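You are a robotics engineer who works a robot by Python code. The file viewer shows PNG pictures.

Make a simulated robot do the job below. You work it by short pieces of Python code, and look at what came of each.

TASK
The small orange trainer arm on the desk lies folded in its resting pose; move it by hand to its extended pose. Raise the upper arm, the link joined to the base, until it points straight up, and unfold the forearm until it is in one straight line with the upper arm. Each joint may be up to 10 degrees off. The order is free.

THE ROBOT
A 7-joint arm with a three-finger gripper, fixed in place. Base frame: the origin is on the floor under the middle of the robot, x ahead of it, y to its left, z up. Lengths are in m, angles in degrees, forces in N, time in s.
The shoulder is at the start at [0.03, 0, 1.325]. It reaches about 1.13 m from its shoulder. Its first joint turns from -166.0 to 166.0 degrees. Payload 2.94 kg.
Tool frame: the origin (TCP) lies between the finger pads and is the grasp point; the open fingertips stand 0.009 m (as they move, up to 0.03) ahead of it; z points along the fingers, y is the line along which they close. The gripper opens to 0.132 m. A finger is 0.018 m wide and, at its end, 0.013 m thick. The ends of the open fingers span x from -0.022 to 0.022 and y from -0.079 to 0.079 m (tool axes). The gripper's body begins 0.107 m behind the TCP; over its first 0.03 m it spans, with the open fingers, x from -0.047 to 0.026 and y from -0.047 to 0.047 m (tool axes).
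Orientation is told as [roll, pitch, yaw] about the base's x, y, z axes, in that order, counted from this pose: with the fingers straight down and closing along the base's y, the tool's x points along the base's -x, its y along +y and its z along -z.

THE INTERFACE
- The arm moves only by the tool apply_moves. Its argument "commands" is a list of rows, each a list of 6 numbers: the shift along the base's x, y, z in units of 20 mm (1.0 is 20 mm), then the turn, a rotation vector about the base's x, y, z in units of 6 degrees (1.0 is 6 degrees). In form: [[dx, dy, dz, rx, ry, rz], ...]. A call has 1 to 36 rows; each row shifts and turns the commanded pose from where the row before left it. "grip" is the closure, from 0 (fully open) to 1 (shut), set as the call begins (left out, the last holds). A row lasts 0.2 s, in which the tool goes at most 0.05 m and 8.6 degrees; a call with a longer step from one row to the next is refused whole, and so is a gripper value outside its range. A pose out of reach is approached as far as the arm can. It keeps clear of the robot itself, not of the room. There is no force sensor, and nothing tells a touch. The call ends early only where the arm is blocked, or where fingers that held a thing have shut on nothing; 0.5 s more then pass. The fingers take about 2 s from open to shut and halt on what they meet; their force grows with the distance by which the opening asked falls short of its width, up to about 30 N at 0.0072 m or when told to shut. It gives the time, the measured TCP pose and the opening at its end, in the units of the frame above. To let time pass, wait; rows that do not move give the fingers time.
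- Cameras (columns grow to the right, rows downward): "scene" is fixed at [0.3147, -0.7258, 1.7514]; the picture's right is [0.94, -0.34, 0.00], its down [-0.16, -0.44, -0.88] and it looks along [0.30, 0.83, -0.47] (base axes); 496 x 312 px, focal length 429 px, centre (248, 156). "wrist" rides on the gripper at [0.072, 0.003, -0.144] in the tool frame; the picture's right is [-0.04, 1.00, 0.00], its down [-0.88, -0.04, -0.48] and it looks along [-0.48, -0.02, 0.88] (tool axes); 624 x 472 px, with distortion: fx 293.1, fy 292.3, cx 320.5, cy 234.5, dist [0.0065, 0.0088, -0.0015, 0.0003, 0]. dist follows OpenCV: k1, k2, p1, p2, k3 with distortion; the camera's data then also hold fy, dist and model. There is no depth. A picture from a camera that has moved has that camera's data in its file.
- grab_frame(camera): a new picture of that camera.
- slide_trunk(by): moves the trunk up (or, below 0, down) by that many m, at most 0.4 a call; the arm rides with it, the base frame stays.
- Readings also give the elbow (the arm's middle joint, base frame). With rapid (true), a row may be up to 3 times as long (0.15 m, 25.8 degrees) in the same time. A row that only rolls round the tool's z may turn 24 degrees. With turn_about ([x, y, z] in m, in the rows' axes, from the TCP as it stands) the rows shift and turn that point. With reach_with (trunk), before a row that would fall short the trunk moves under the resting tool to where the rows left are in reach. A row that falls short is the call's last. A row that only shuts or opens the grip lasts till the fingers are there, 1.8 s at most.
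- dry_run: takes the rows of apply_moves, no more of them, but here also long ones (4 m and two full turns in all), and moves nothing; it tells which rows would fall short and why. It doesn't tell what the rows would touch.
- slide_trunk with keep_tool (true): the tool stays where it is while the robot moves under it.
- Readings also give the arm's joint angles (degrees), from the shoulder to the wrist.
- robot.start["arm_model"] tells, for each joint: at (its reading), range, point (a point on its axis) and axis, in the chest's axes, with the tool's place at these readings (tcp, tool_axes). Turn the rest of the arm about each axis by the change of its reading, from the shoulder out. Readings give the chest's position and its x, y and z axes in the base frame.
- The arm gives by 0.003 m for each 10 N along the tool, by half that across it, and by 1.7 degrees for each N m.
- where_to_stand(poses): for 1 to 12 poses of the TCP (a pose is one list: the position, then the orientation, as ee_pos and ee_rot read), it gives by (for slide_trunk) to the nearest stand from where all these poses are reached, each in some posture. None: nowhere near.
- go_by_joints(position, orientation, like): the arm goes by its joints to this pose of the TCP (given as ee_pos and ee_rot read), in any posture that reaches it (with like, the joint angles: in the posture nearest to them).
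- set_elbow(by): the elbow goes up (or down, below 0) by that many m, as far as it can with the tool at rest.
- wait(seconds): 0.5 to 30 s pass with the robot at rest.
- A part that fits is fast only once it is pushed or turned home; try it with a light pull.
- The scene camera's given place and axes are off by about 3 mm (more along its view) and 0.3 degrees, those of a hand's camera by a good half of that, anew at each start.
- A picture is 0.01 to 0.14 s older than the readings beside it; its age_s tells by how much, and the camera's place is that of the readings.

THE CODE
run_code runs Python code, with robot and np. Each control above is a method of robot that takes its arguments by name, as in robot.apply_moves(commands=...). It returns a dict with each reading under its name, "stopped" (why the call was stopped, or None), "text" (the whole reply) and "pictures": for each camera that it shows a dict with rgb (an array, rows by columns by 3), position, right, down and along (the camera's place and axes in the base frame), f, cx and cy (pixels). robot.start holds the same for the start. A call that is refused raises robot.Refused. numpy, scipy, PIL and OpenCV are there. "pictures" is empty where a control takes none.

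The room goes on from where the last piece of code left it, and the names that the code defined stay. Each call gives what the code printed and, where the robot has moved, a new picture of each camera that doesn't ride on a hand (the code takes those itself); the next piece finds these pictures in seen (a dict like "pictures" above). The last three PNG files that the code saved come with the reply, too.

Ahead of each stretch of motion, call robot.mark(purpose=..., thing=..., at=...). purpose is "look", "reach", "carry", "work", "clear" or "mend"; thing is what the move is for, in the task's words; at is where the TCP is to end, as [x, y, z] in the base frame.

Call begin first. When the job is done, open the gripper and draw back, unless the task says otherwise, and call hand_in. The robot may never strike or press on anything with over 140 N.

Request:
begin()

```text
The code runs in /workdir/runs/start0.
clock: 0.0
ee_pos: [0.3175, 0.3348, 1.3221]
ee_rot: [-0.2, 0.0, -0.1]
grip_width: 0.132
joint angles: [-49.3, -11.2, 25.7, 103.7, 0.0, 61.6, 49.3]
elbow: [0.0642, 0.0392, 1.7496]
trunk travel left (down, up): [-0.389, 0.151]
chest position: [0.0031, 0.0044, 1.3245]
chest axes: [[1.0, 0.0, -0.0021], [0.0, 1.0, -0.0028], [0.0021, 0.0028, 1.0]]
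at 0 s; pictures: scene
```

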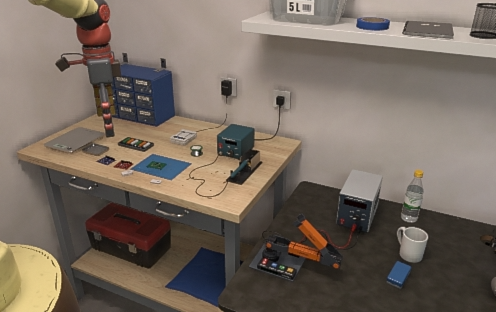

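```python
from PIL import Image
print(robot.start.keys())
print(robot.start['text'])
print(robot.start['arm_model'])
s=robot.grab_frame(camera='scene')
w=robot.grab_frame(camera='wrist')
S=s['pictures']['scene'];W=w['pictures']['wrist']
print({k:v for k,v in S.items() if k!='rgb'})
print({k:v for k,v in W.items() if k!='rgb'})
Image.fromarray(S['rgb']).resize((1488,936),Image.LANCZOS).save('s.png')
Image.fromarray(S['rgb']).crop((235,195,375,300)).resize((1400,1050),Image.BICUBIC).save('sc.png')
Image.fromarray(W['rgb']).save('w.png')
```

```text
dict_keys(['stopped', 'text', 'clock', 'ee_pos', 'ee_rot', 'grip_width', 'joint angles', 'elbow', 'trunk travel left (down, up)', 'chest position', 'chest axes', 'pictures', 'arm_model'])
clock: 0.0
ee_pos: [0.3175, 0.3348, 1.3221]
ee_rot: [-0.2, 0.0, -0.1]
grip_width: 0.132
joint angles: [-49.3, -11.2, 25.7, 103.7, 0.0, 61.6, 49.3]
elbow: [0.0642, 0.0392, 1.7496]
trunk travel left (down, up): [-0.389, 0.151]
chest position: [0.0031, 0.0044, 1.3245]
chest axes: [[1.0, 0.0, -0.0021], [0.0, 1.0, -0.0028], [0.0021, 0.0028, 1.0]]
{'at': [-49.32, -11.15, 25.7, 103.72, 0.01, 61.62, 49.31], 'range': [[-164.0, 164.0], [-84.0, 118.0], [-26.0, 95.0], [2.0, 147.0], [-164.0, 164.0], [-115.0, 115.0], [-172.0, 172.0]], 'point': [[0.0275, -0.0032, -0.1769], [0.0272, -0.0037, 0.0011], [-0.0015, -0.0372, 0.2203], [0.0609, 0.0354, 0.4267], [0.1496, 0.1386, 0.4012], [0.3111, 0.3264, 0.2692], [0.3113, 0.3268, 0.1992]], 'axis': [[0.0021, 0.0028, -1.0], [-0.7583, 0.6519, 0.0002], [-0.7583, 0.6519, 0.0002], [-0.7583, 0.6519, 0.0002], [0.5752, 0.6693, -0.4704], [-0.7583, 0.6519, 0.0004], [0.0033, 0.0045, -1.0]], 'slides': [False, False, False, False, False, False, False], 'tcp': [0.312, 0.3277, 0.0012], 'tool_axes': [[-1.0, 0.0001, -0.0033], [0.0, 1.0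, 0.0045], [0.0033, 0.0045, -1.0]]}
{'position': array([ 0.3147, -0.7258,  1.7514]), 'right': array([ 0.9416, -0.3368,  0.    ]), 'down': array([-0.1572, -0.4396, -0.8843]), 'along': array([ 0.2978,  0.8327, -0.4669]), 'f': 428.6, 'cx': 248.0, 'cy': 156.0, 'age_s': 0.093}
{'position': array([0.2451, 0.3385, 1.4652]), 'right': array([ 0.0425,  0.9991, -0.0025]), 'down': array([ 0.8795, -0.0362,  0.4745]), 'along': array([ 0.474 , -0.0223, -0.8802]), 'f': 293.1, 'cx': 320.5, 'cy': 234.5, 'fy': 292.3, 'dist': array([ 0.0065,  0.0088, -0.0015,  0.0003,  0.    ]), 'model': 'radial', 'age_s': 0.065}
at 0 s; pictures: s.png, sc.png, w.png
```

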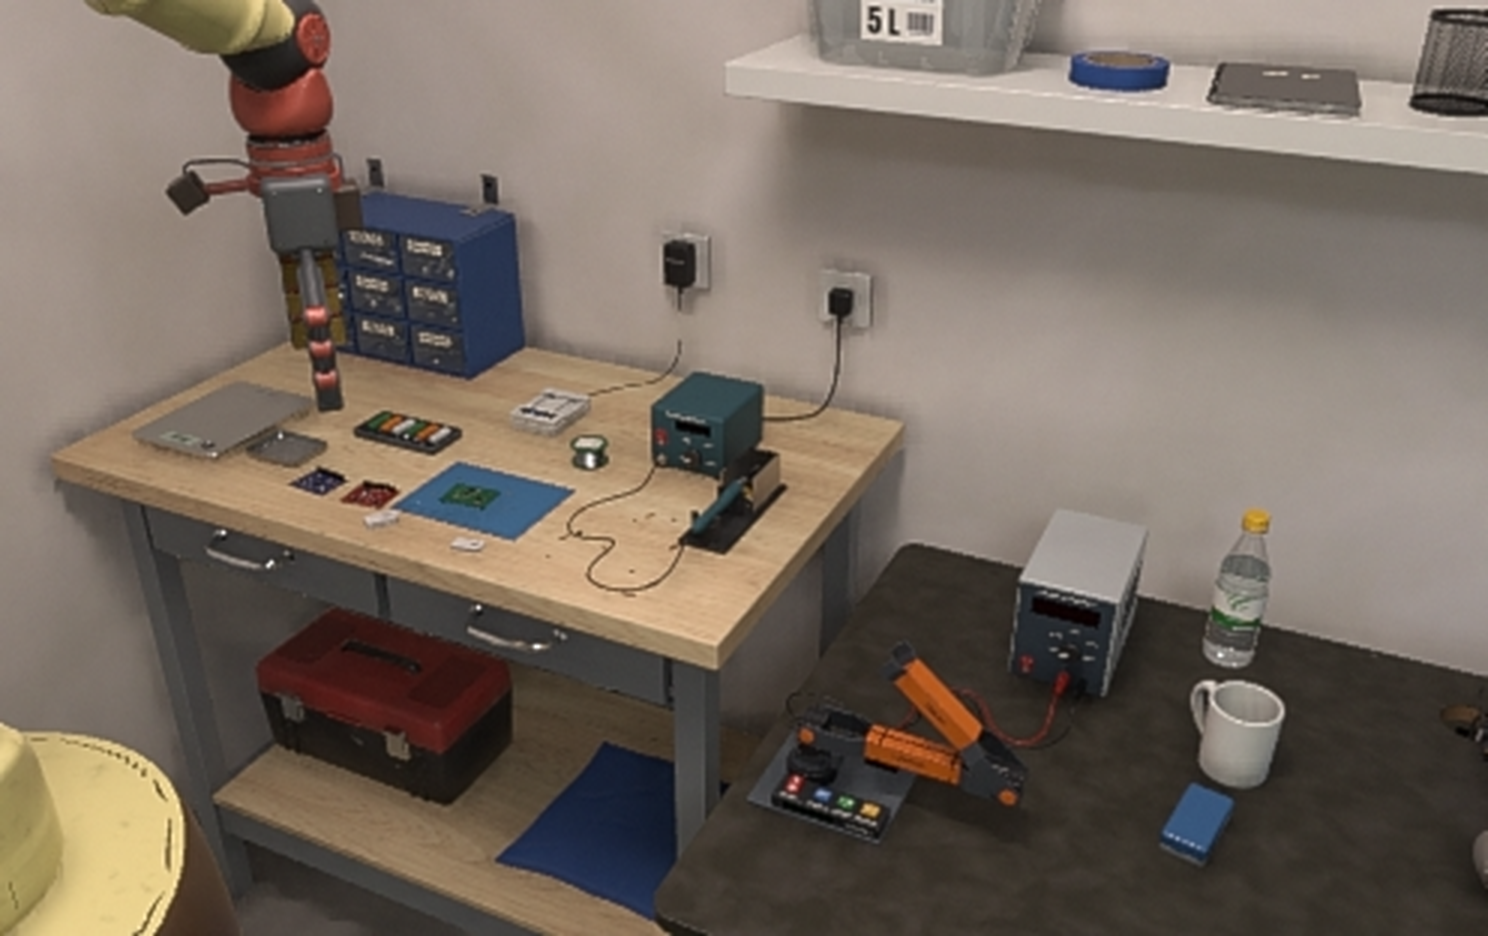

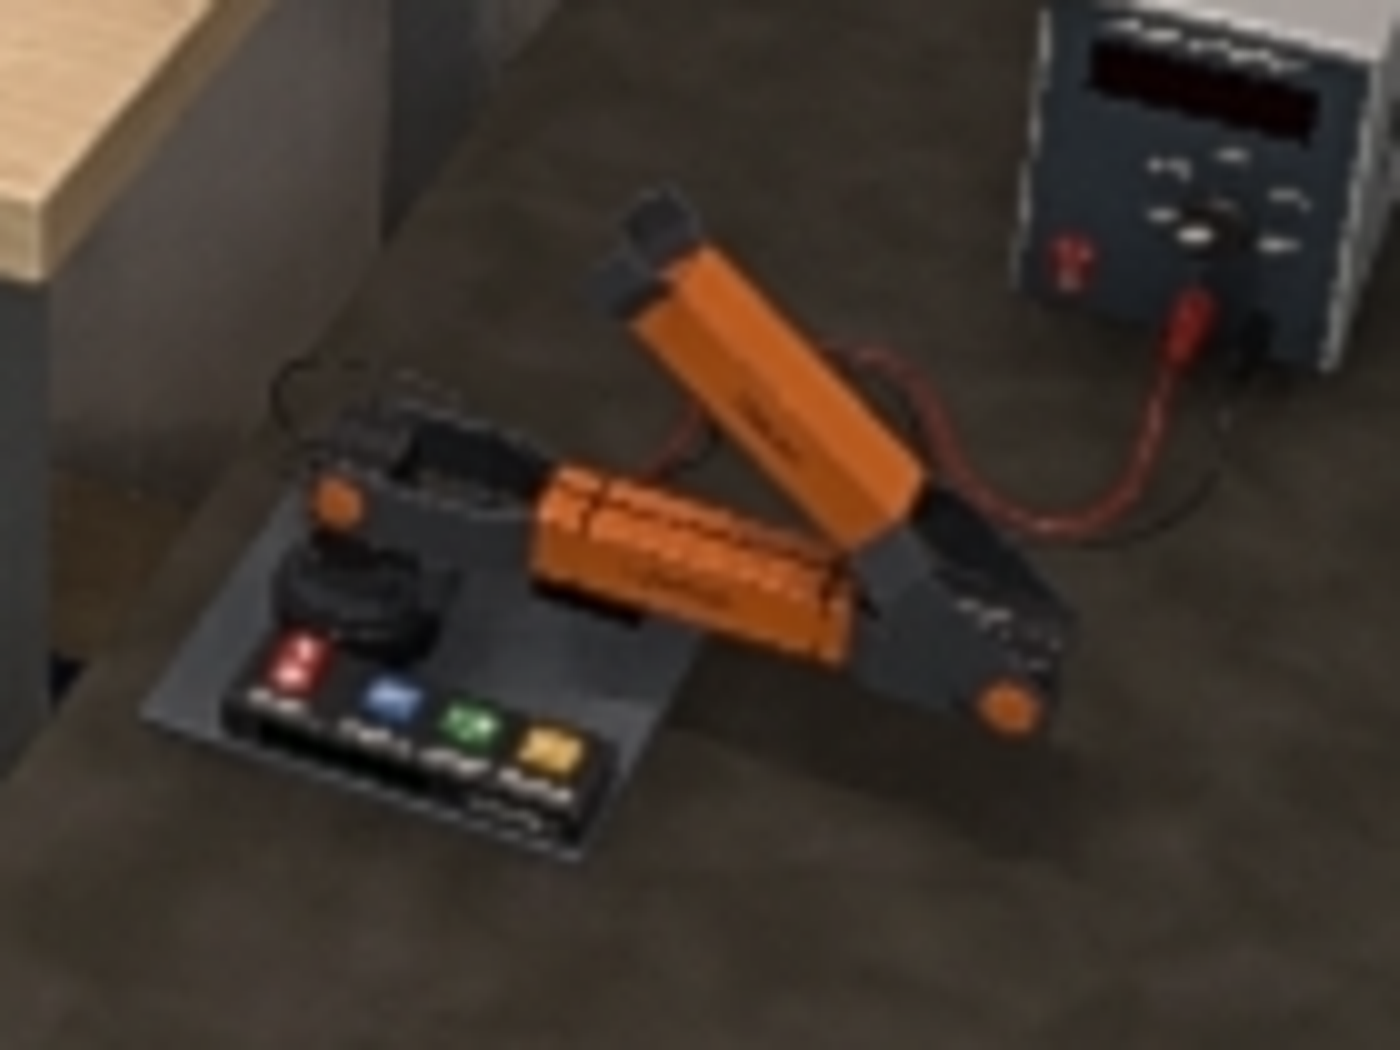

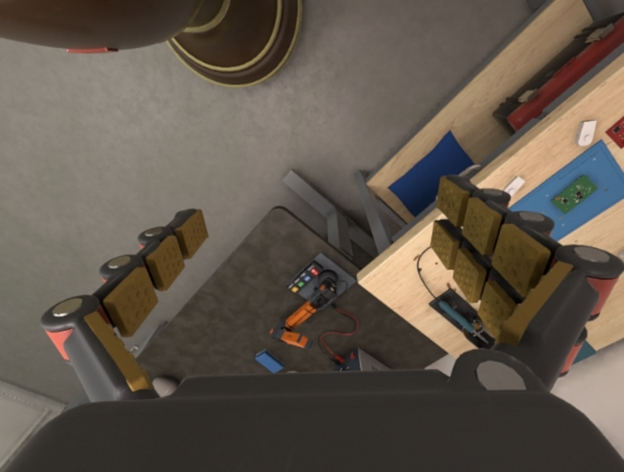

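```python
import cv2
def avg(cam,n=8):
    fs=[robot.grab_frame(camera=cam)['pictures'][cam] for i in range(n)]
    P=dict(fs[-1]);P['rgb']=np.mean([f['rgb'].astype(float) for f in fs],0)
    return P
def crop(P,box,k,name,gam=1.0):
    a=(255*(np.clip(P['rgb'],0,255)/255.)**gam).astype(np.uint8)
    im=Image.fromarray(a).crop(box);im=im.resize((im.width*k,im.height*k),Image.BICUBIC);im.save(name);return im
S0=avg('scene');W0=avg('wrist')
crop(S0,(235,195,375,300),10,'sc.png',0.65)
crop(W0,(245,240,385,380),8,'wc.png',0.65)
print(robot.grab_frame(camera='scene')['text'])
```

```text
taken
at 0 s; pictures: sc.png, wc.png
```

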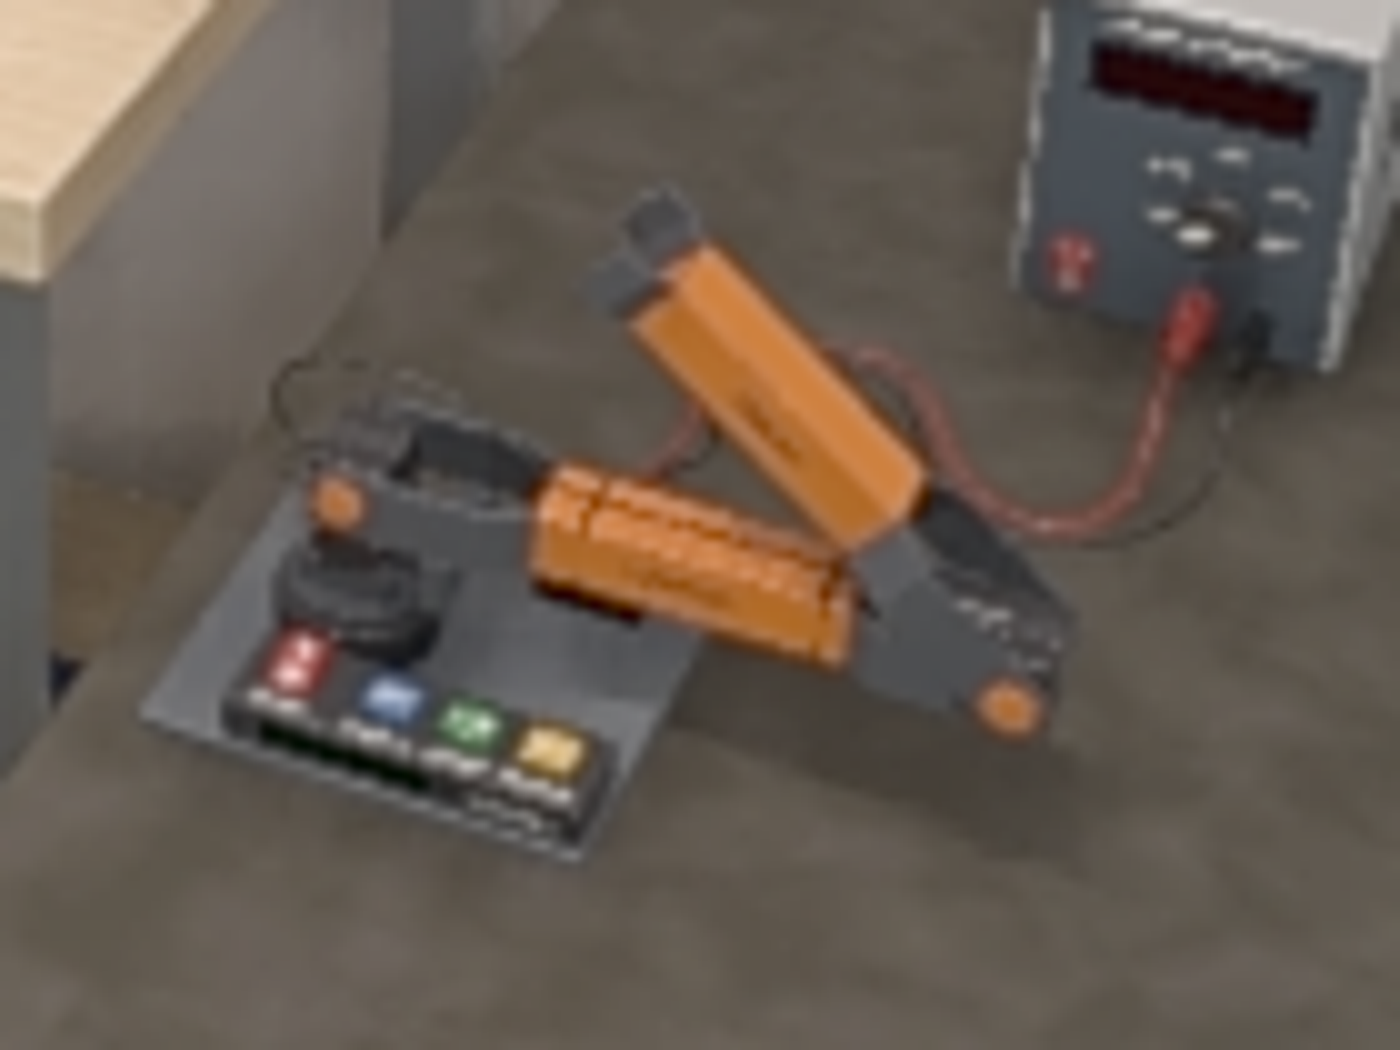

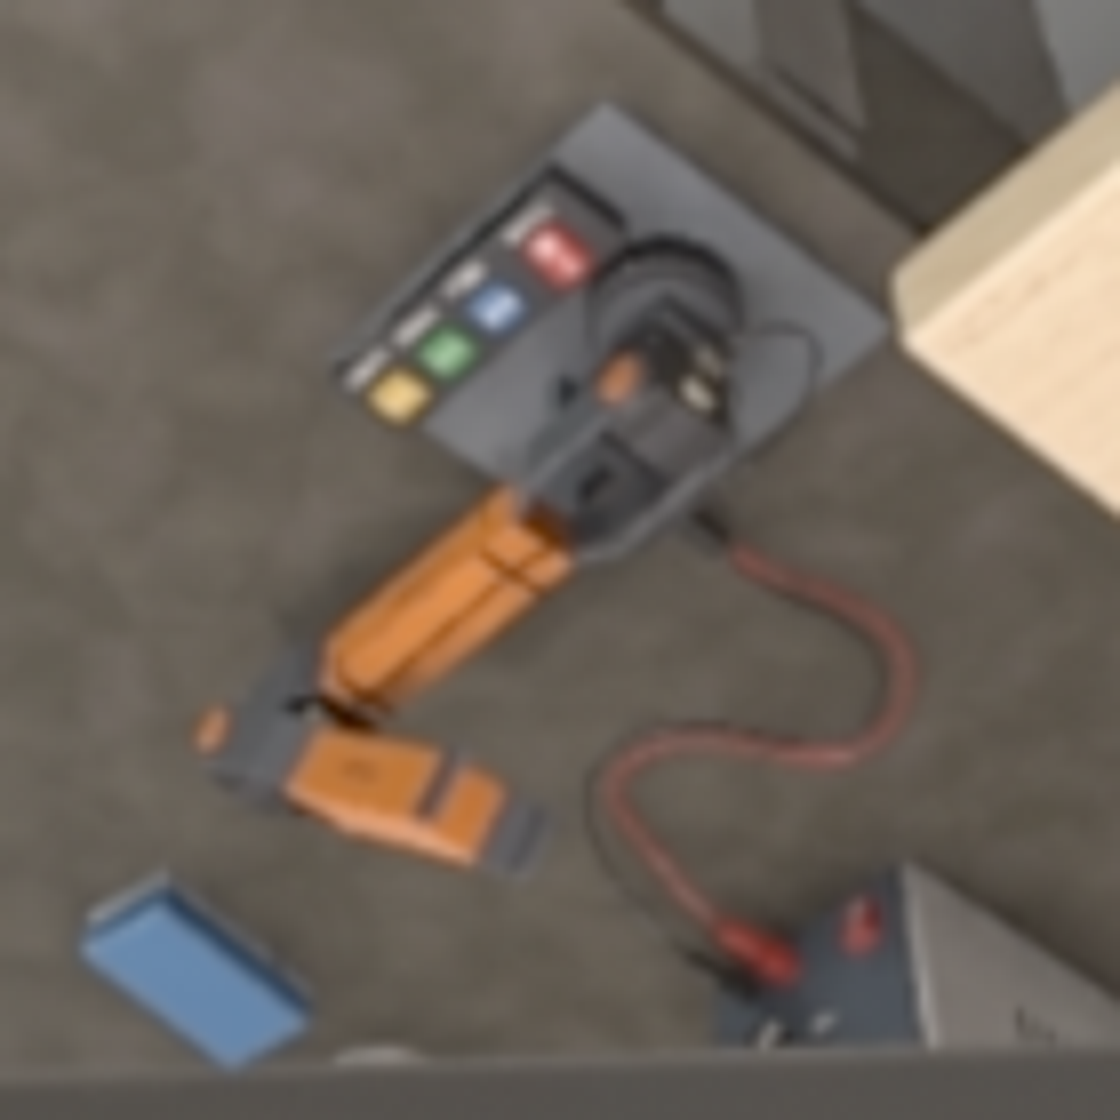

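```python
np.set_printoptions(precision=4,suppress=True)
OFF=0.0
def ray(P,u,v):
    # u,v continuous coordinates (pixel corner origin)
    if 'dist' in P:
        K=np.array([[P['f'],0,P['cx']],[0,P['fy'],P['cy']],[0,0,1]])
        x,y=cv2.undistortPoints(np.array([[[u-OFF,v-OFF]]],float),K,np.array(P['dist']))[0,0]
    else: x,y=(u-OFF-P['cx'])/P['f'],(v-OFF-P['cy'])/P['f']
    d=x*P['right']+y*P['down']+P['along'];return np.array(P['position']),d/np.linalg.norm(d)
def proj(P,X):
    X=np.atleast_2d(X)-P['position'];c=np.stack([X@P['right'],X@P['down'],X@P['along']],1)
    if 'dist' in P:
        K=np.array([[P['f'],0,P['cx']],[0,P['fy'],P['cy']],[0,0,1]])
        return cv2.projectPoints(c,np.zeros(3),np.zeros(3),K,np.array(P['dist']))[0][:,0]+OFF
    return c[:,:2]/c[:,2:]*P['f']+[P['cx']+OFF,P['cy']+OFF]
def tri(*rs):
    A=sum(np.eye(3)-np.outer(d,d) for o,d in rs);b=sum((np.eye(3)-np.outer(d,d))@o for o,d in rs)
    X=np.linalg.solve(A,b);return X,max(np.linalg.norm(np.cross(X-o,d)) for o,d in rs)
def onz(r,z):
    o,d=r;return o+d*(z-o[2])/d[2]
rs=lambda x,y:ray(S0,235+x/10,195+y/10)
rw=lambda x,y:ray(W0,245+x/8,240+y/8)
pts={'shcap':((338,502),(620,378)),'elcap':((1010,709),(212,730)),'red':((298,660),(557,256)),'blue':((393,697),(497,307)),'green':((470,724),(448,352)),'yellow':((551,750),(399,396)),
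'plateFL':((138,715),(607,100)),'plateFR':((582,860),(325,368)),'foretop_far':((708,247),(472,868)),'foretip_near_low':((630,322),(442,750)),'psu_sw':((1072,262),(860,925)),'ua_near_top_start':((540,505),(520,522)),'bench':((42,205),(908,342))}
T={}
for k,(a,b) in pts.items():
    T[k],e=tri(rs(*a),rw(*b));print(k,T[k],round(e,4))
d=T['elcap']-T['shcap'];print(d,np.linalg.norm(d),np.degrees(np.arctan2(d[1],d[0])))
d=T['plateFR']-T['plateFL'];print(d,np.linalg.norm(d),np.degrees(np.arctan2(d[1],d[0])))
```

```text
shcap [0.7638 0.3202 0.8128] 0.0009
elcap [0.927  0.1566 0.8127] 0.0019
red [0.7417 0.2984 0.7688] 0.0012
blue [0.7665 0.2748 0.7651] 0.0012
green [0.7862 0.2551 0.7648] 0.0018
yellow [0.8063 0.235  0.7646] 0.0018
plateFL [0.6921 0.3185 0.7427] 0.0013
plateFR [0.8053 0.2048 0.7456] 0.003
foretop_far [0.8679 0.2669 0.931 ] 0.0024
foretip_near_low [0.8363 0.2588 0.9128] 0.0003
psu_sw [1.1059 0.4113 0.7648] 0.0019
ua_near_top_start [0.8197 0.2825 0.8242] 0.0002
bench [0.6901 0.4105 0.8918] 0.0013
[ 0.1632 -0.1636 -0.0001] 0.23108836355326112 -45.08003039602495
[ 0.1133 -0.1137  0.0029] 0.16053987821129448 -45.12058709568379
at 0 s; pictures: none, as the robot has not moved
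```

```python
from scipy.spatial.transform import Rotation as Rot
from scipy.optimize import least_squares
R0=np.diag([-1.,1,-1])
def Rof(e): return Rot.from_euler('xyz',e,degrees=True).as_matrix()@R0
def Eof(R): return Rot.from_matrix(R@R0.T).as_euler('xyz',degrees=True)
AM=robot.start['arm_model'];CH=np.array(robot.start['chest position'])
def fk(q,pts=False):
    R=np.eye(3);t=np.zeros(3);P=[]
    for i in range(7):
        p=np.array(AM['point'][i]);a=np.array(AM['axis'][i]);P.append(R@p+t+CH)
        Ri=Rot.from_rotvec(a/np.linalg.norm(a)*np.radians(q[i]-AM['at'][i])).as_matrix()
        t=t+R@(p-Ri@p);R=R@Ri
    X=R@np.array(AM['tcp'])+t+CH;RR=R@np.array(AM['tool_axes']).T
    return (X,RR,np.array(P)) if pts else (X,RR)
lo,hi=np.array(AM['range']).T
def ik(X,R,q0):
    def f(q):
        x,r=fk(q);return np.r_[(x-X)*1000,Rot.from_matrix(r@R.T).as_rotvec()*300,(q-q0)*0.01]
    s=least_squares(f,np.clip(q0,lo+1e-3,hi-1e-3),bounds=(lo,hi));return s.x,np.linalg.norm(s.fun[:6])
Z=np.array([0,0,1.]);hd=np.radians(-45.1)
U=np.array([np.cos(hd),np.sin(hd),0]);N=np.cross(Z,U)
SH=T['shcap']+0.023*N;L=0.231
dirn=lambda a:np.cos(np.radians(a))*U+np.sin(np.radians(a))*Z
def pose(s,fa,r=0.13,a=25):
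    f=dirn(fa);a=np.radians(a);z=np.cos(a)*N-np.sin(a)*f;y=-np.cross(N,f);x=np.cross(y,z)
    return SH+L*dirn(s)+r*f,np.stack([x,y,z],1)
np.set_printoptions(precision=3,suppress=True,linewidth=160)
for a in (0,15,30):
    q=np.array([-15,40,25,70,0,-40,0.]);print('a',a)
    X,R=pose(0,140,a=a);q,e=ik(X-0.13*R[:,2],R,q);print('pre',q.round(0),round(e,2),Eof(R))
    for s_,fa in [(0,140),(30,140),(60,140),(90,140),(90,115),(90,90)]:
        X,R=pose(s_,fa,a=a);q,e=ik(X,R,q);print(s_,fa,X,q.round(0),round(e,2))
def rows(poses,X,R):
    out=[]
    for X1,R1 in poses:
        out.append(np.r_[(X1-X)/0.02,np.degrees(Rot.from_matrix(R1@R.T).as_rotvec())/6].tolist());X,R=X1,R1
    return out
X0=np.array(robot.start['ee_pos']);Rs=Rof(robot.start['ee_rot'])
X,R=pose(0,140,a=15)
ps=[(X-0.13*R[:,2],R)]+[pose(s_,fa,a=15) for s_,fa in [(0,140),(30,140),(60,140),(90,140),(90,115),(90,90)]]
print(robot.dry_run(commands=rows(ps,X0,Rs)))
```

```text
a 0
pre [  4.  72.  37.  55. -50. -80. -38.] 0.0 [-90.  -40.  134.9]
0 140 [0.873 0.243 0.896] [ -5.  84.  26.  42. -44. -68. -31.] 0.0
30 140 [0.851 0.265 1.012] [ -7.  63.  32.  59. -41. -70. -33.] 0.0
60 140 [0.791 0.325 1.096] [-13.  47.  37.  74. -34. -71. -38.] 0.0
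90 140 [0.71  0.407 1.127] [-24.  38.  40.  83. -22. -73. -43.] 0.0
90 115 [0.741 0.375 1.162] [-20.  37.  37.  85. -27. -70. -15.] 0.0
90 90 [0.78  0.336 1.174] [-15.  39.  33.  83. -33. -68.  13.] 0.0
a 15
pre [ -3.  58.  44.  68. -32. -71. -46.] 0.0 [-77.747 -38.381 115.621]
0 140 [0.873 0.243 0.896] [ -9.  73.  31.  52. -29. -58. -39.] 0.0
30 140 [0.851 0.265 1.012] [-11.  54.  35.  66. -26. -58. -41.] 0.0
60 140 [0.791 0.325 1.096] [-18.  40.  38.  79. -17. -58. -44.] 0.0
90 140 [0.71  0.407 1.127] [-30.  32.  40.  87.  -4. -60. -50.] 0.0
90 115 [0.741 0.375 1.162] [-23.  30.  35.  89. -20. -52. -17.] 0.0
90 90 [0.78  0.336 1.174] [-15.  34.  28.  87. -39. -50.  19.] 0.0
a 30
pre [-12.  49.  43.  78.  -9. -61. -52.] 0.0 [-67.24  -33.826  97.895]
0 140 [0.873 0.243 0.896] [-14.  67.  31.  59.  -9. -48. -50.] 0.0
30 140 [0.851 0.265 1.012] [-17.  50.  33.  72.  -6. -46. -52.] 0.0
60 140 [0.791 0.325 1.096] [-24.  37.  35.  83.   4. -46. -56.] 0.0
90 140 [0.71  0.407 1.127] [-35.  31.  35.  90.  19. -48. -62.] 0.0
90 115 [0.741 0.375 1.162] [-26.  28.  29.  92.  -8. -32. -24.] 0.0
90 90 [0.78  0.336 1.174] [-16.  36.  15.  92. -53. -31.  33.] 0.01
{'stopped': None, 'text': 'would fall short: row 1, 2, 3, 4, 5, 6, 7 (row 1: joint 3, 5 at its end (1 is at the shoulder); short by 0.206 m and 37.0 degrees; another posture of the arm reaches the last pose; with reach_with the robot looks for a place from which the rows are in reach)', 'would fall short': 'row 1, 2, 3, 4, 5, 6, 7 (row 1: joint 3, 5 at its end (1 is at the shoulder); short by 0.206 m and 37.0 degrees; another posture of the arm reaches the last pose; with reach_with the robot looks for a place from which the rows are in reach)', 'pictures': {}}
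at 0 s; pictures: scene
```

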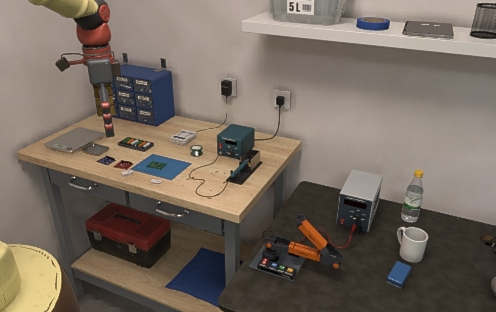

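```python
A=20
X,R=pose(0,140,r=0.135,a=A);Xpre=X-0.14*R[:,2];Rpre=R
qpre,e=ik(Xpre,R,np.array([-15,45,35,70,0,-40,0.]));print(qpre,e,Xpre,Eof(R))
q0=np.array(AM['at'])
loc=lambda X:np.array([(X-SH)@U,(X-SH)@N,X[2]])
for t in np.linspace(0,1,11):
    x,r,P=fk(q0+(qpre-q0)*t,True);d=(Xpre-X0)/np.linalg.norm(Xpre-X0)
    print(round(t,1),x,loc(x),'dev',round(np.linalg.norm(np.cross(x-X0,d)),3),'wrist',loc(P[5]))
```

```text
[ -5.749  50.384  49.701  70.365 -24.773 -68.391 -47.744] 0.0014251076044279147 [0.751 0.179 0.93 ] [-73.987 -37.159 109.486]
0.0 [0.315 0.332 1.326] [-0.325 -0.332  1.326] dev 0.004 wrist [-0.325 -0.334  1.594]
0.1 [0.398 0.356 1.281] [-0.283 -0.257  1.281] dev 0.049 wrist [-0.292 -0.295  1.546]
0.2 [0.478 0.367 1.237] [-0.235 -0.192  1.237] dev 0.088 wrist [-0.253 -0.265  1.494]
0.3 [0.553 0.368 1.192] [-0.182 -0.139  1.192] dev 0.117 wrist [-0.211 -0.244  1.437]
0.4 [0.619 0.359 1.148] [-0.129 -0.098  1.148] dev 0.133 wrist [-0.168 -0.233  1.376]
0.5 [0.675 0.341 1.105] [-0.077 -0.071  1.105] dev 0.137 wrist [-0.124 -0.234  1.313]
0.6 [0.719 0.317 1.063] [-0.03  -0.057  1.063] dev 0.129 wrist [-0.083 -0.245  1.247]
0.7 [0.748 0.287 1.024] [ 0.012 -0.057  1.024] dev 0.111 wrist [-0.046 -0.266  1.181]
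0.8 [0.764 0.254 0.989] [ 0.047 -0.07   0.989] dev 0.083 wrist [-0.015 -0.297  1.116]
0.9 [0.765 0.217 0.957] [ 0.073 -0.095  0.957] dev 0.045 wrist [ 0.007 -0.337  1.051]
1.0 [0.751 0.179 0.93 ] [ 0.091 -0.132  0.93 ] dev 0.0 wrist [ 0.021 -0.383  0.989]
at 0 s; pictures: none, as the robot has not moved
```

```python
Xpre=X-0.16*R[:,2]
qpre,e=ik(Xpre,R,np.array([-15,48,33,72,0,-40,0.]));print(qpre,e)
robot.mark(purpose='reach',thing='forearm of the trainer arm',at=X.tolist())
r=robot.go_by_joints(position=Xpre.tolist(),orientation=Eof(R).tolist(),like=qpre.tolist());print(r['text'])
W1=avg('wrist')
crop(W1,(0,0,624,472),2,'w.png',0.75)
```

```text
[ -4.813  49.706  48.488  74.909 -25.328 -70.851 -48.813] 0.0014979089128551875
clock: 4.5
ee_pos: [0.7354, 0.1704, 0.9349]
ee_rot: [-73.7, -37.2, 109.4]
grip_width: 0.132
joint angles: [-4.9, 48.3, 49.1, 75.8, -25.2, -71.3, -48.9]
elbow: [0.414, 0.0332, 1.4041]
trunk travel left (down, up): [-0.389, 0.151]
chest position: [0.007, 0.0019, 1.3239]
chest axes: [[1.0, 0.0, -0.0056], [0.0, 1.0, -0.0015], [0.0056, 0.0015, 1.0]]
at 4 s; pictures: scene, w.png
```

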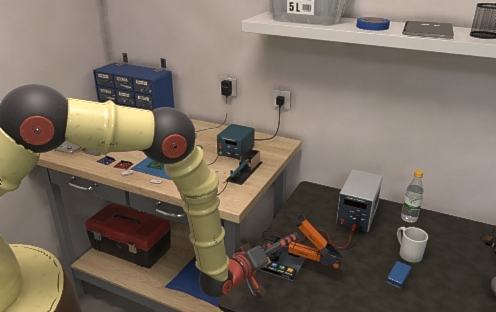

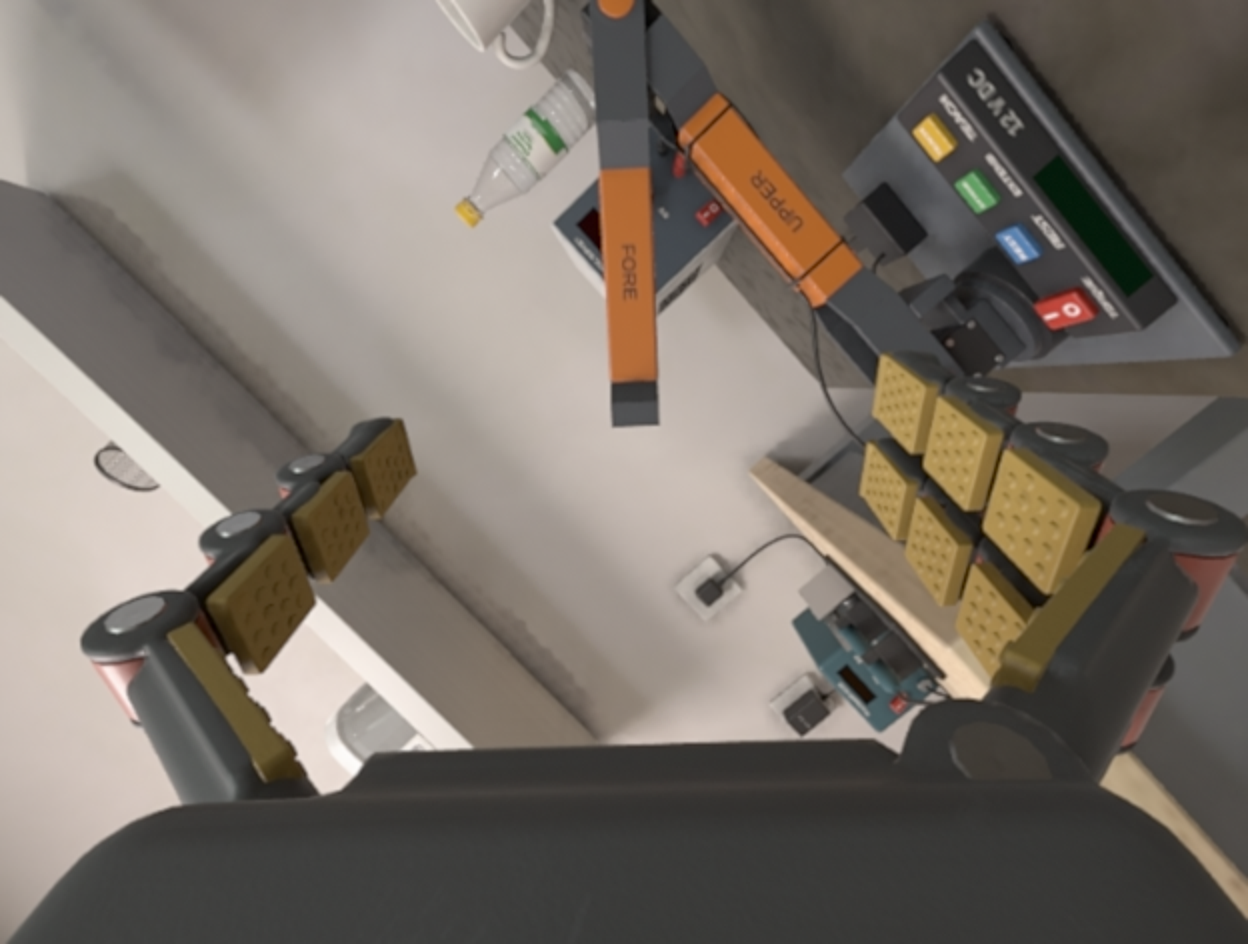

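```python
W1=avg('wrist',16)
im=crop(W1,(420,0,624,204),6,'p.png',0.7);im.rotate(-128,Image.BICUBIC).save('p.png')
crop(W1,(270,0,450,225),6,'wc.png',0.7)
print({k:v for k,v in W1.items() if k!='rgb'})
for k in T: print(k,proj(W1,T[k])[0],(proj(W1,T[k])[0]-[270,0])*6)
```

```text
{'position': array([0.63 , 0.048, 0.921]), 'right': array([-0.468,  0.486, -0.739]), 'down': array([-0.619,  0.417,  0.666]), 'along': array([0.631, 0.768, 0.105]), 'f': 293.1, 'cx': 320.5, 'cy': 234.5, 'fy': 292.3, 'dist': array([ 0.006,  0.009, -0.002,  0.   ,  0.   ]), 'model': 'radial', 'age_s': 0.091}
shcap [477.137 191.546] [1242.821 1149.278]
elcap [314.139  -5.496] [264.835 -32.976]
red [539.056 155.43 ] [1614.334  932.581]
blue [516.986 121.154] [1481.917  726.923]
green [496.531  94.625] [1359.189  567.752]
yellow [474.95  67.08] [1229.699  402.483]
plateFL [627.97 176.26] [2147.821 1057.562]
plateFR [494.75  10.76] [1348.497   64.562]
foretop_far [309.694 189.48 ] [ 238.163 1136.879]
foretip_near_low [333.102 189.192] [ 378.612 1135.149]
psu_sw [356.987 105.881] [521.924 635.283]
ua_near_top_start [419.249 149.467] [895.491 896.803]
bench [480.244 323.029] [1261.465 1938.177]
at 4 s; pictures: p.png, wc.png
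```

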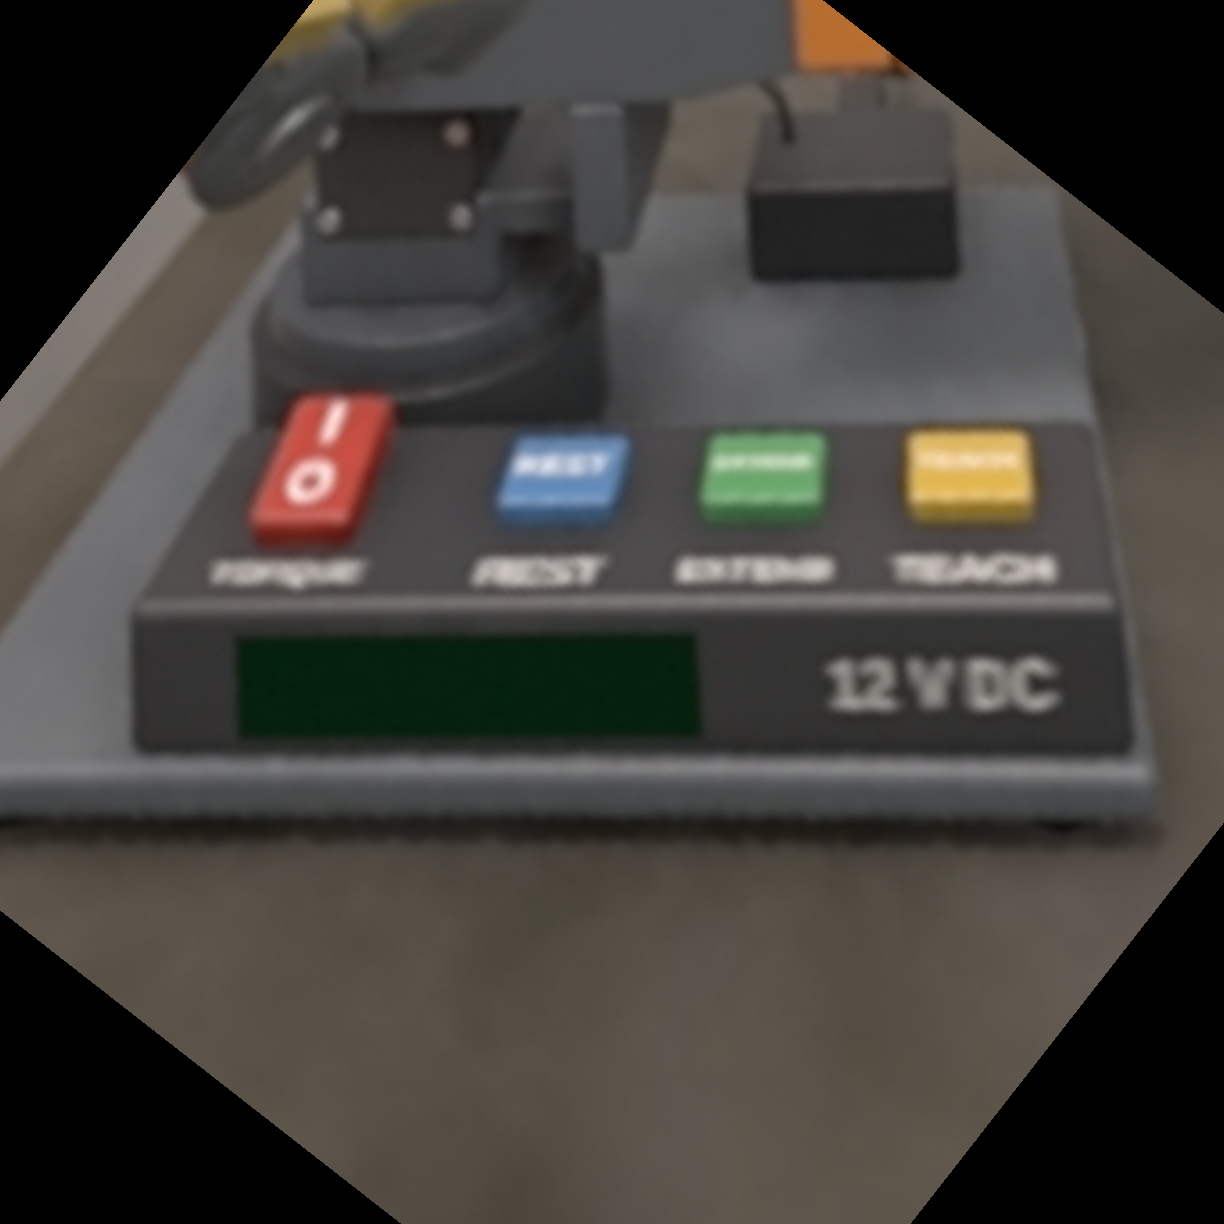

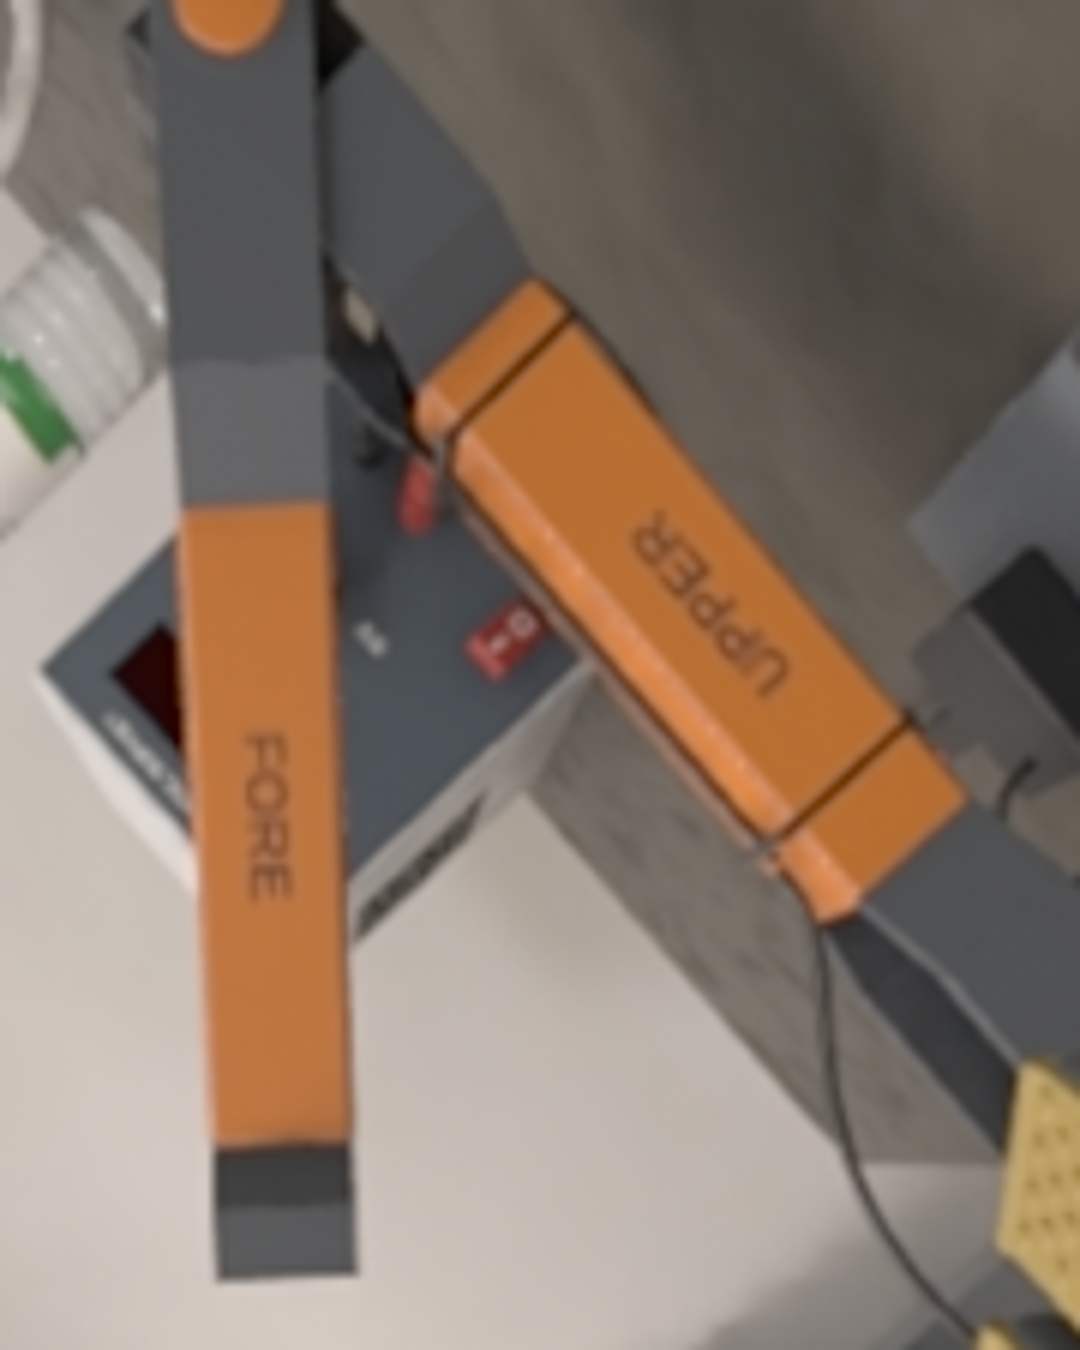

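```python
np.set_printoptions(precision=4,suppress=True,linewidth=160)
crop(W1,(460,0,624,190),6,'p.png',0.7)
def blob(P,c,rad,fn):
    a=P['rgb'];yy,xx=np.mgrid[:a.shape[0],:a.shape[1]];m=((xx+.5-c[0])**2+(yy+.5-c[1])**2)<rad**2
    w=np.clip(fn(a),0,None)*m;w=np.clip(w-0.25*w.max(),0,0.4*w.max())
    return np.array([(w*(xx+.5)).sum(),(w*(yy+.5)).sum()])/w.sum()
org=lambda a:a[...,0]-a[...,2]
br=lambda a:a.max(-1)-70
ps_=lambda p:np.array([235+p[0]/10,195+p[1]/10]);pw_=lambda p:np.array([245+p[0]/8,240+p[1]/8])
for k in ['shcap','elcap']: print(k,ps_(pts[k][0]),blob(S0,ps_(pts[k][0]),5,org),pw_(pts[k][1]),blob(W0,pw_(pts[k][1]),5,org))
for k,c in [('red',(533,155)),('blue',(509,122)),('green',(489,96)),('yellow',(467,69))]: print(k,ps_(pts[k][0]),blob(S0,ps_(pts[k][0]),3.5,br),pw_(pts[k][1]),blob(W0,pw_(pts[k][1]),4,br),blob(W1,c,13,br))
```

```text
shcap [268.8 245.2] [268.7917 245.371 ] [322.5  287.25] [322.4145 287.5043]
elcap [336.  265.9] [335.9576 265.9069] [271.5  331.25] [271.3913 331.0965]
red [264.8 261. ] [264.7262 261.4624] [314.625 272.   ] [314.499  271.9141] [532.4772 155.5906]
blue [274.3 264.7] [274.2715 264.7452] [307.125 278.375] [307.1444 278.5527] [508.8668 122.6249]
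green [282.  267.4] [282.1998 267.514 ] [301. 284.] [300.8966 284.1934] [487.8442  96.5476]
yellow [290.1 270. ] [290.1552 269.9837] [294.875 289.5  ] [294.8753 289.5408] [466.5446  69.727 ]
at 4 s; pictures: p.png
```

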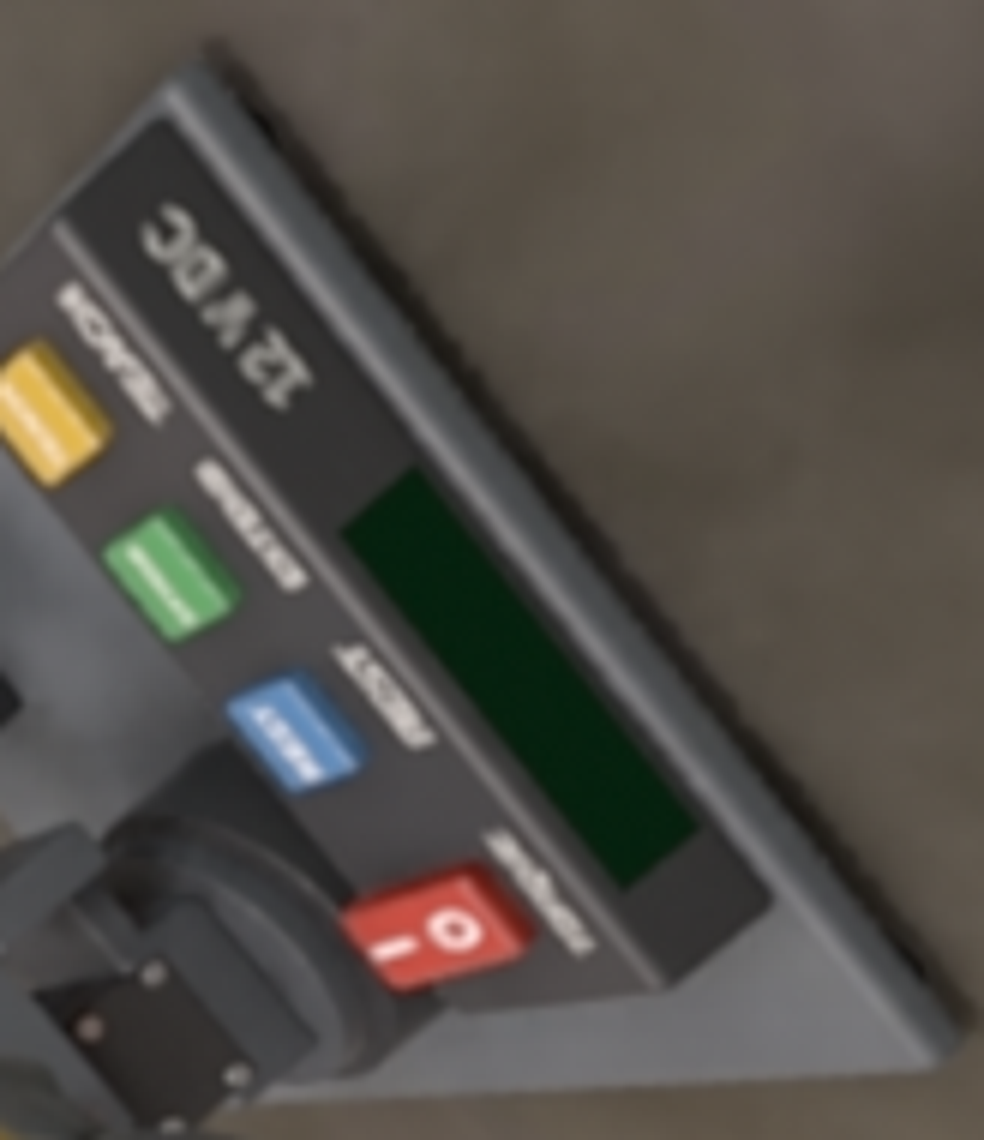

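```python
names=['x','y','z','hd','L','wc','s','fa','r0','r1','hf','wf','u0','u1','hu','wu','pu0','pu1','pn0','pn1','pz','bu','bd','bn','bz','wc2']
p0=dict(x=SH[0],y=SH[1],z=SH[2],hd=-45,L=.231,wc=.026,s=0,fa=140,r0=.07,r1=.168,hf=.011,wf=.015,u0=.066,u1=.165,hu=.0125,wu=.015,pu0=-.05,pu1=.11,pn0=-.075,pn1=.075,pz=-.068,bu=.034,bd=.028,bn=-.053,bz=-.048,wc2=.026)
def model(p):
    h=np.radians(p['hd']);U=np.array([np.cos(h),np.sin(h),0]);N=np.cross(Z,U);S=np.array([p['x'],p['y'],p['z']])
    d=lambda a:np.cos(np.radians(a))*U+np.sin(np.radians(a))*Z
    E=S+p['L']*d(p['s']);M={'shcap':S-p['wc']*N,'elcap':E-p['wc2']*N}
    for a,rr in (('b',p['r0']),('t',p['r1'])):
        for b,sn in (('n',-1),('f',1)):
            for c,sm in (('l',-1),('t',1)): M['F'+a+b+c]=E+rr*d(p['fa'])+sn*p['wf']*N+sm*p['hf']*d(p['fa']-90)
    for a,rr in (('s',p['u0']),('e',p['u1'])):
        for b,sn in (('n',-1),('f',1)):
            for c,sm in (('l',-1),('t',1)): M['U'+a+b+c]=S+rr*d(p['s'])+sn*p['wu']*N+sm*p['hu']*d(p['s']+90)
    for k,a,b in (('FL','pu0','pn0'),('FR','pu1','pn0'),('BL','pu0','pn1'),('BR','pu1','pn1')): M[k]=S+p[a]*U+p[b]*N+p['pz']*Z
    for i,k in enumerate(['blue','green','yellow']): M[k]=S+(p['bu']+i*p['bd'])*U+p['bn']*N+p['bz']*Z
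    return M
p1_=lambda p:np.array([270+p[0]/6,p[1]/6])
obs=[]
def add(c,f,d,sig):
    for k,v in d.items(): obs.append((c,k,f(v),sig))
I=lambda v:np.array(v,float)
add('S0',I,dict(shcap=(268.79,245.37),elcap=(335.96,265.91),blue=(274.27,264.7),green=(282.1,267.45),yellow=(290.15,269.98)),0.25)
add('S0',ps_,dict(Ftnl=(630,322),Ftft=(708,247),Fbnl=(846,551),Fbft=(925,470),Usnl=(530,570),Uenl=(842,668),Usft=(562,462),FL=(138,715),FR=(582,860),psw=(1072,262),bench=(42,205)),0.5)
add('S0',lambda v:I(v)/3,dict(bot=(1256,520),psuR=(1120,602),benchB=(904,423),plug=(840,302)),0.7)
add('W0',I,dict(shcap=(322.41,287.5),elcap=(271.39,331.1),blue=(307.14,278.5),green=(300.9,284.15),yellow=(294.88,289.54)),0.25)
add('W0',pw_,dict(Fbnl=(320,728),Fbnt=(285,793),Ftft=(472,868),Ftnl=(442,750),Usnl=(500,483),Uenl=(322,648),Usft=(577,560),FL=(607,100),FR=(325,368),BL=(893,322),psw=(860,925),bench=(908,342)),0.6)
add('W1',p1_,dict(elcap=(228,3),Fbnt=(183,509),Fbnl=(329,502),Ftnt=(216,1146),Ftnl=(350,1140),Uenl=(533,277),Usnl=(967,797),Uent=(425,385),Usnt=(858,902),Usft=(822,925),BR=(908,524),psw=(505,638),psuR=(38,670)),0.5)
add('W1',I,dict(FR=(460+172/6,88/6),FL=(460+940/6,1066/6),blue=(508.6,122.8),green=(487.7,96.7),yellow=(466.3,69.9),bot=(234,106),benchB=(375,235),plug=(354,296)),0.7)
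cams={'S0':S0,'W0':W0,'W1':W1}
def adj(P,e):
    Q=dict(P);B=np.stack([P['right'],P['down'],P['along']],1);Q['position']=P['position']+B@e[:3]
    B=B@Rot.from_rotvec(np.radians(e[3:])).as_matrix();Q['right'],Q['down'],Q['along']=B.T;return Q
def BA(verbose=True):
    free=sorted({k for c,k,_,_ in obs if k not in model(p0)})
    F0=[tri(*[ray(cams[c],*uv) for c,kk,uv,_ in obs if kk==k])[0] for k in free];ck=list(cams)
    x0=np.r_[[p0[k] for k in names],np.ravel(F0),np.zeros(6*len(ck)+6)]
    n=len(names);m=n+3*len(free)
    def un(x):
        p=dict(zip(names,x[:n]));M=model(p);M.update(zip(free,x[n:m].reshape(-1,3)));E=x[m:].reshape(-1,6)
        C={c:adj(cams[c],E[i]+(E[-1] if c[0]=='W' else 0)) for i,c in enumerate(ck)};return p,M,E,C
    def f(x):
        p,M,E,C=un(x);r=[(proj(C[c],M[k])[0]-uv)/s for c,k,uv,s in obs]
        r+=[E[i]/([.003,.003,.005,.3,.3,.3] if c[0]=='S' else [.0005]*3+[.1]*3) for i,c in enumerate(ck)]+[E[-1]/([.0018]*3+[.18]*3)]
        r+=[[(p['wc']-p['wc2'])/.002]]
        return np.concatenate(r)
    s=least_squares(f,x0,x_scale='jac',loss='soft_l1',f_scale=2);p,M,E,C=un(s.x);sd=np.sqrt(np.diag(np.linalg.pinv(s.jac.T@s.jac)))
    print('cost',s.cost);print({k:(round(float(p[k]),4),round(float(sd[i]),4)) for i,k in enumerate(names)});print(E)
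    for c,k,uv,sg in obs:
        e=proj(C[c],M[k])[0]-uv
        if np.abs(e).max()>1.7*sg: print(c,k,e)
    return p,M,E,C
pf,Mf,Ef,Cf=BA()
```

```text
cost 20.91852877120494
{'x': (0.7819, 0.0015), 'y': (0.3372, 0.002), 'z': (0.8168, 0.0023), 'hd': (-44.854, 0.2396), 'L': (0.2302, 0.0011), 'wc': (0.0226, 0.001), 's': (0.1718, 0.2145), 'fa': (139.9487, 0.2139), 'r0': (0.0663, 0.0007), 'r1': (0.1671, 0.001), 'hf': (0.0116, 0.0003), 'wf': (0.0138, 0.0008), 'u0': (0.0672, 0.0008), 'u1': (0.1743, 0.001), 'hu': (0.0114, 0.0003), 'wu': (0.0141, 0.0009), 'pu0': (-0.05, 0.001), 'pu1': (0.1098, 0.0009), 'pn0': (-0.074, 0.0013), 'pn1': (0.0741, 0.002), 'pz': (-0.0705, 0.001), 'bu': (0.0339, 0.0008), 'bd': (0.0283, 0.0003), 'bn': (-0.052, 0.001), 'bz': (-0.0488, 0.0008), 'wc2': (0.0235, 0.001)}
[[-0.     -0.0013  0.0013  0.1335  0.0767 -0.1879]
 [ 0.      0.0001  0.     -0.0227  0.0213 -0.0146]
 [ 0.     -0.     -0.0001 -0.0046 -0.0156  0.0426]
 [ 0.001   0.0005 -0.0012 -0.0909  0.0183  0.0904]]
W0 Usnl [ 1.3708 -0.274 ]
W0 Usft [-1.1506  0.5172]
W0 FR [ 0.2429 -1.0326]
W1 Usft [-1.2344 -0.3907]
at 4 s; pictures: none, as the robot has not moved
```

```python
SH=np.array([pf['x'],pf['y'],pf['z']]);hd=np.radians(pf['hd']);L=pf['L']
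U=np.array([np.cos(hd),np.sin(hd),0]);N=np.cross(Z,U)
RG=0.133
Xg,Rg=pose(0.1,140,r=RG,a=A)
def lerp(Xa,Ra,Xb,Rb,t):
    return Xa+(Xb-Xa)*t,Rot.from_rotvec(Rot.from_matrix(Rb@Ra.T).as_rotvec()*t).as_matrix()@Ra
ease=lambda n:(1-np.cos(np.pi*np.arange(1,n+1)/n))/2
Xc,Rc=np.array(r['ee_pos']),Rof(r['ee_rot'])
print(Xc-Xpre)
ps=[lerp(Xpre,Rpre,Xg,Rg,t) for t in ease(13)]
chk=[(Xg,Rg)]+[pose(s_,fa,r=RG,a=A) for s_,fa in [(15,140),(30,140),(45,140),(60,140),(75,138),(90,125),(90,105),(90,90)]]
print(robot.dry_run(commands=rows(chk,Xpre,Rpre))['text'])
robot.mark(purpose='reach',thing='forearm of the trainer arm',at=Xg.tolist())
r=robot.apply_moves(commands=rows(ps,Xpre,Rpre),grip=0.56);print(r['text']);print(Xg,Eof(Rg))
W2=avg('wrist');crop(W2,(0,0,624,472),2,'w.png',0.75)
```

```text
[0.0013 0.0007 0.0002]
every row is in reach
clock: 7.4
ee_pos: [0.8725, 0.247, 0.9024]
ee_rot: [-73.7, -37.1, 109.4]
grip_width: 0.0583
joint angles: [-10.8, 66.1, 35.9, 54.1, -22.3, -55.1, -42.8]
elbow: [0.4409, 0.0788, 1.3318]
joints allow a turn about the tool's z of: [210.0, -130.0]
trunk travel left (down, up): [-0.389, 0.151]
chest position: [0.0095, 0.0036, 1.3239]
chest axes: [[1.0, 0.0, -0.0066], [0.0, 1.0, -0.0023], [0.0066, 0.0023, 1.0]]
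[0.8729 0.2467 0.9027] [-73.9871 -37.1586 109.7323]
at 7 s; pictures: scene, w.png
```

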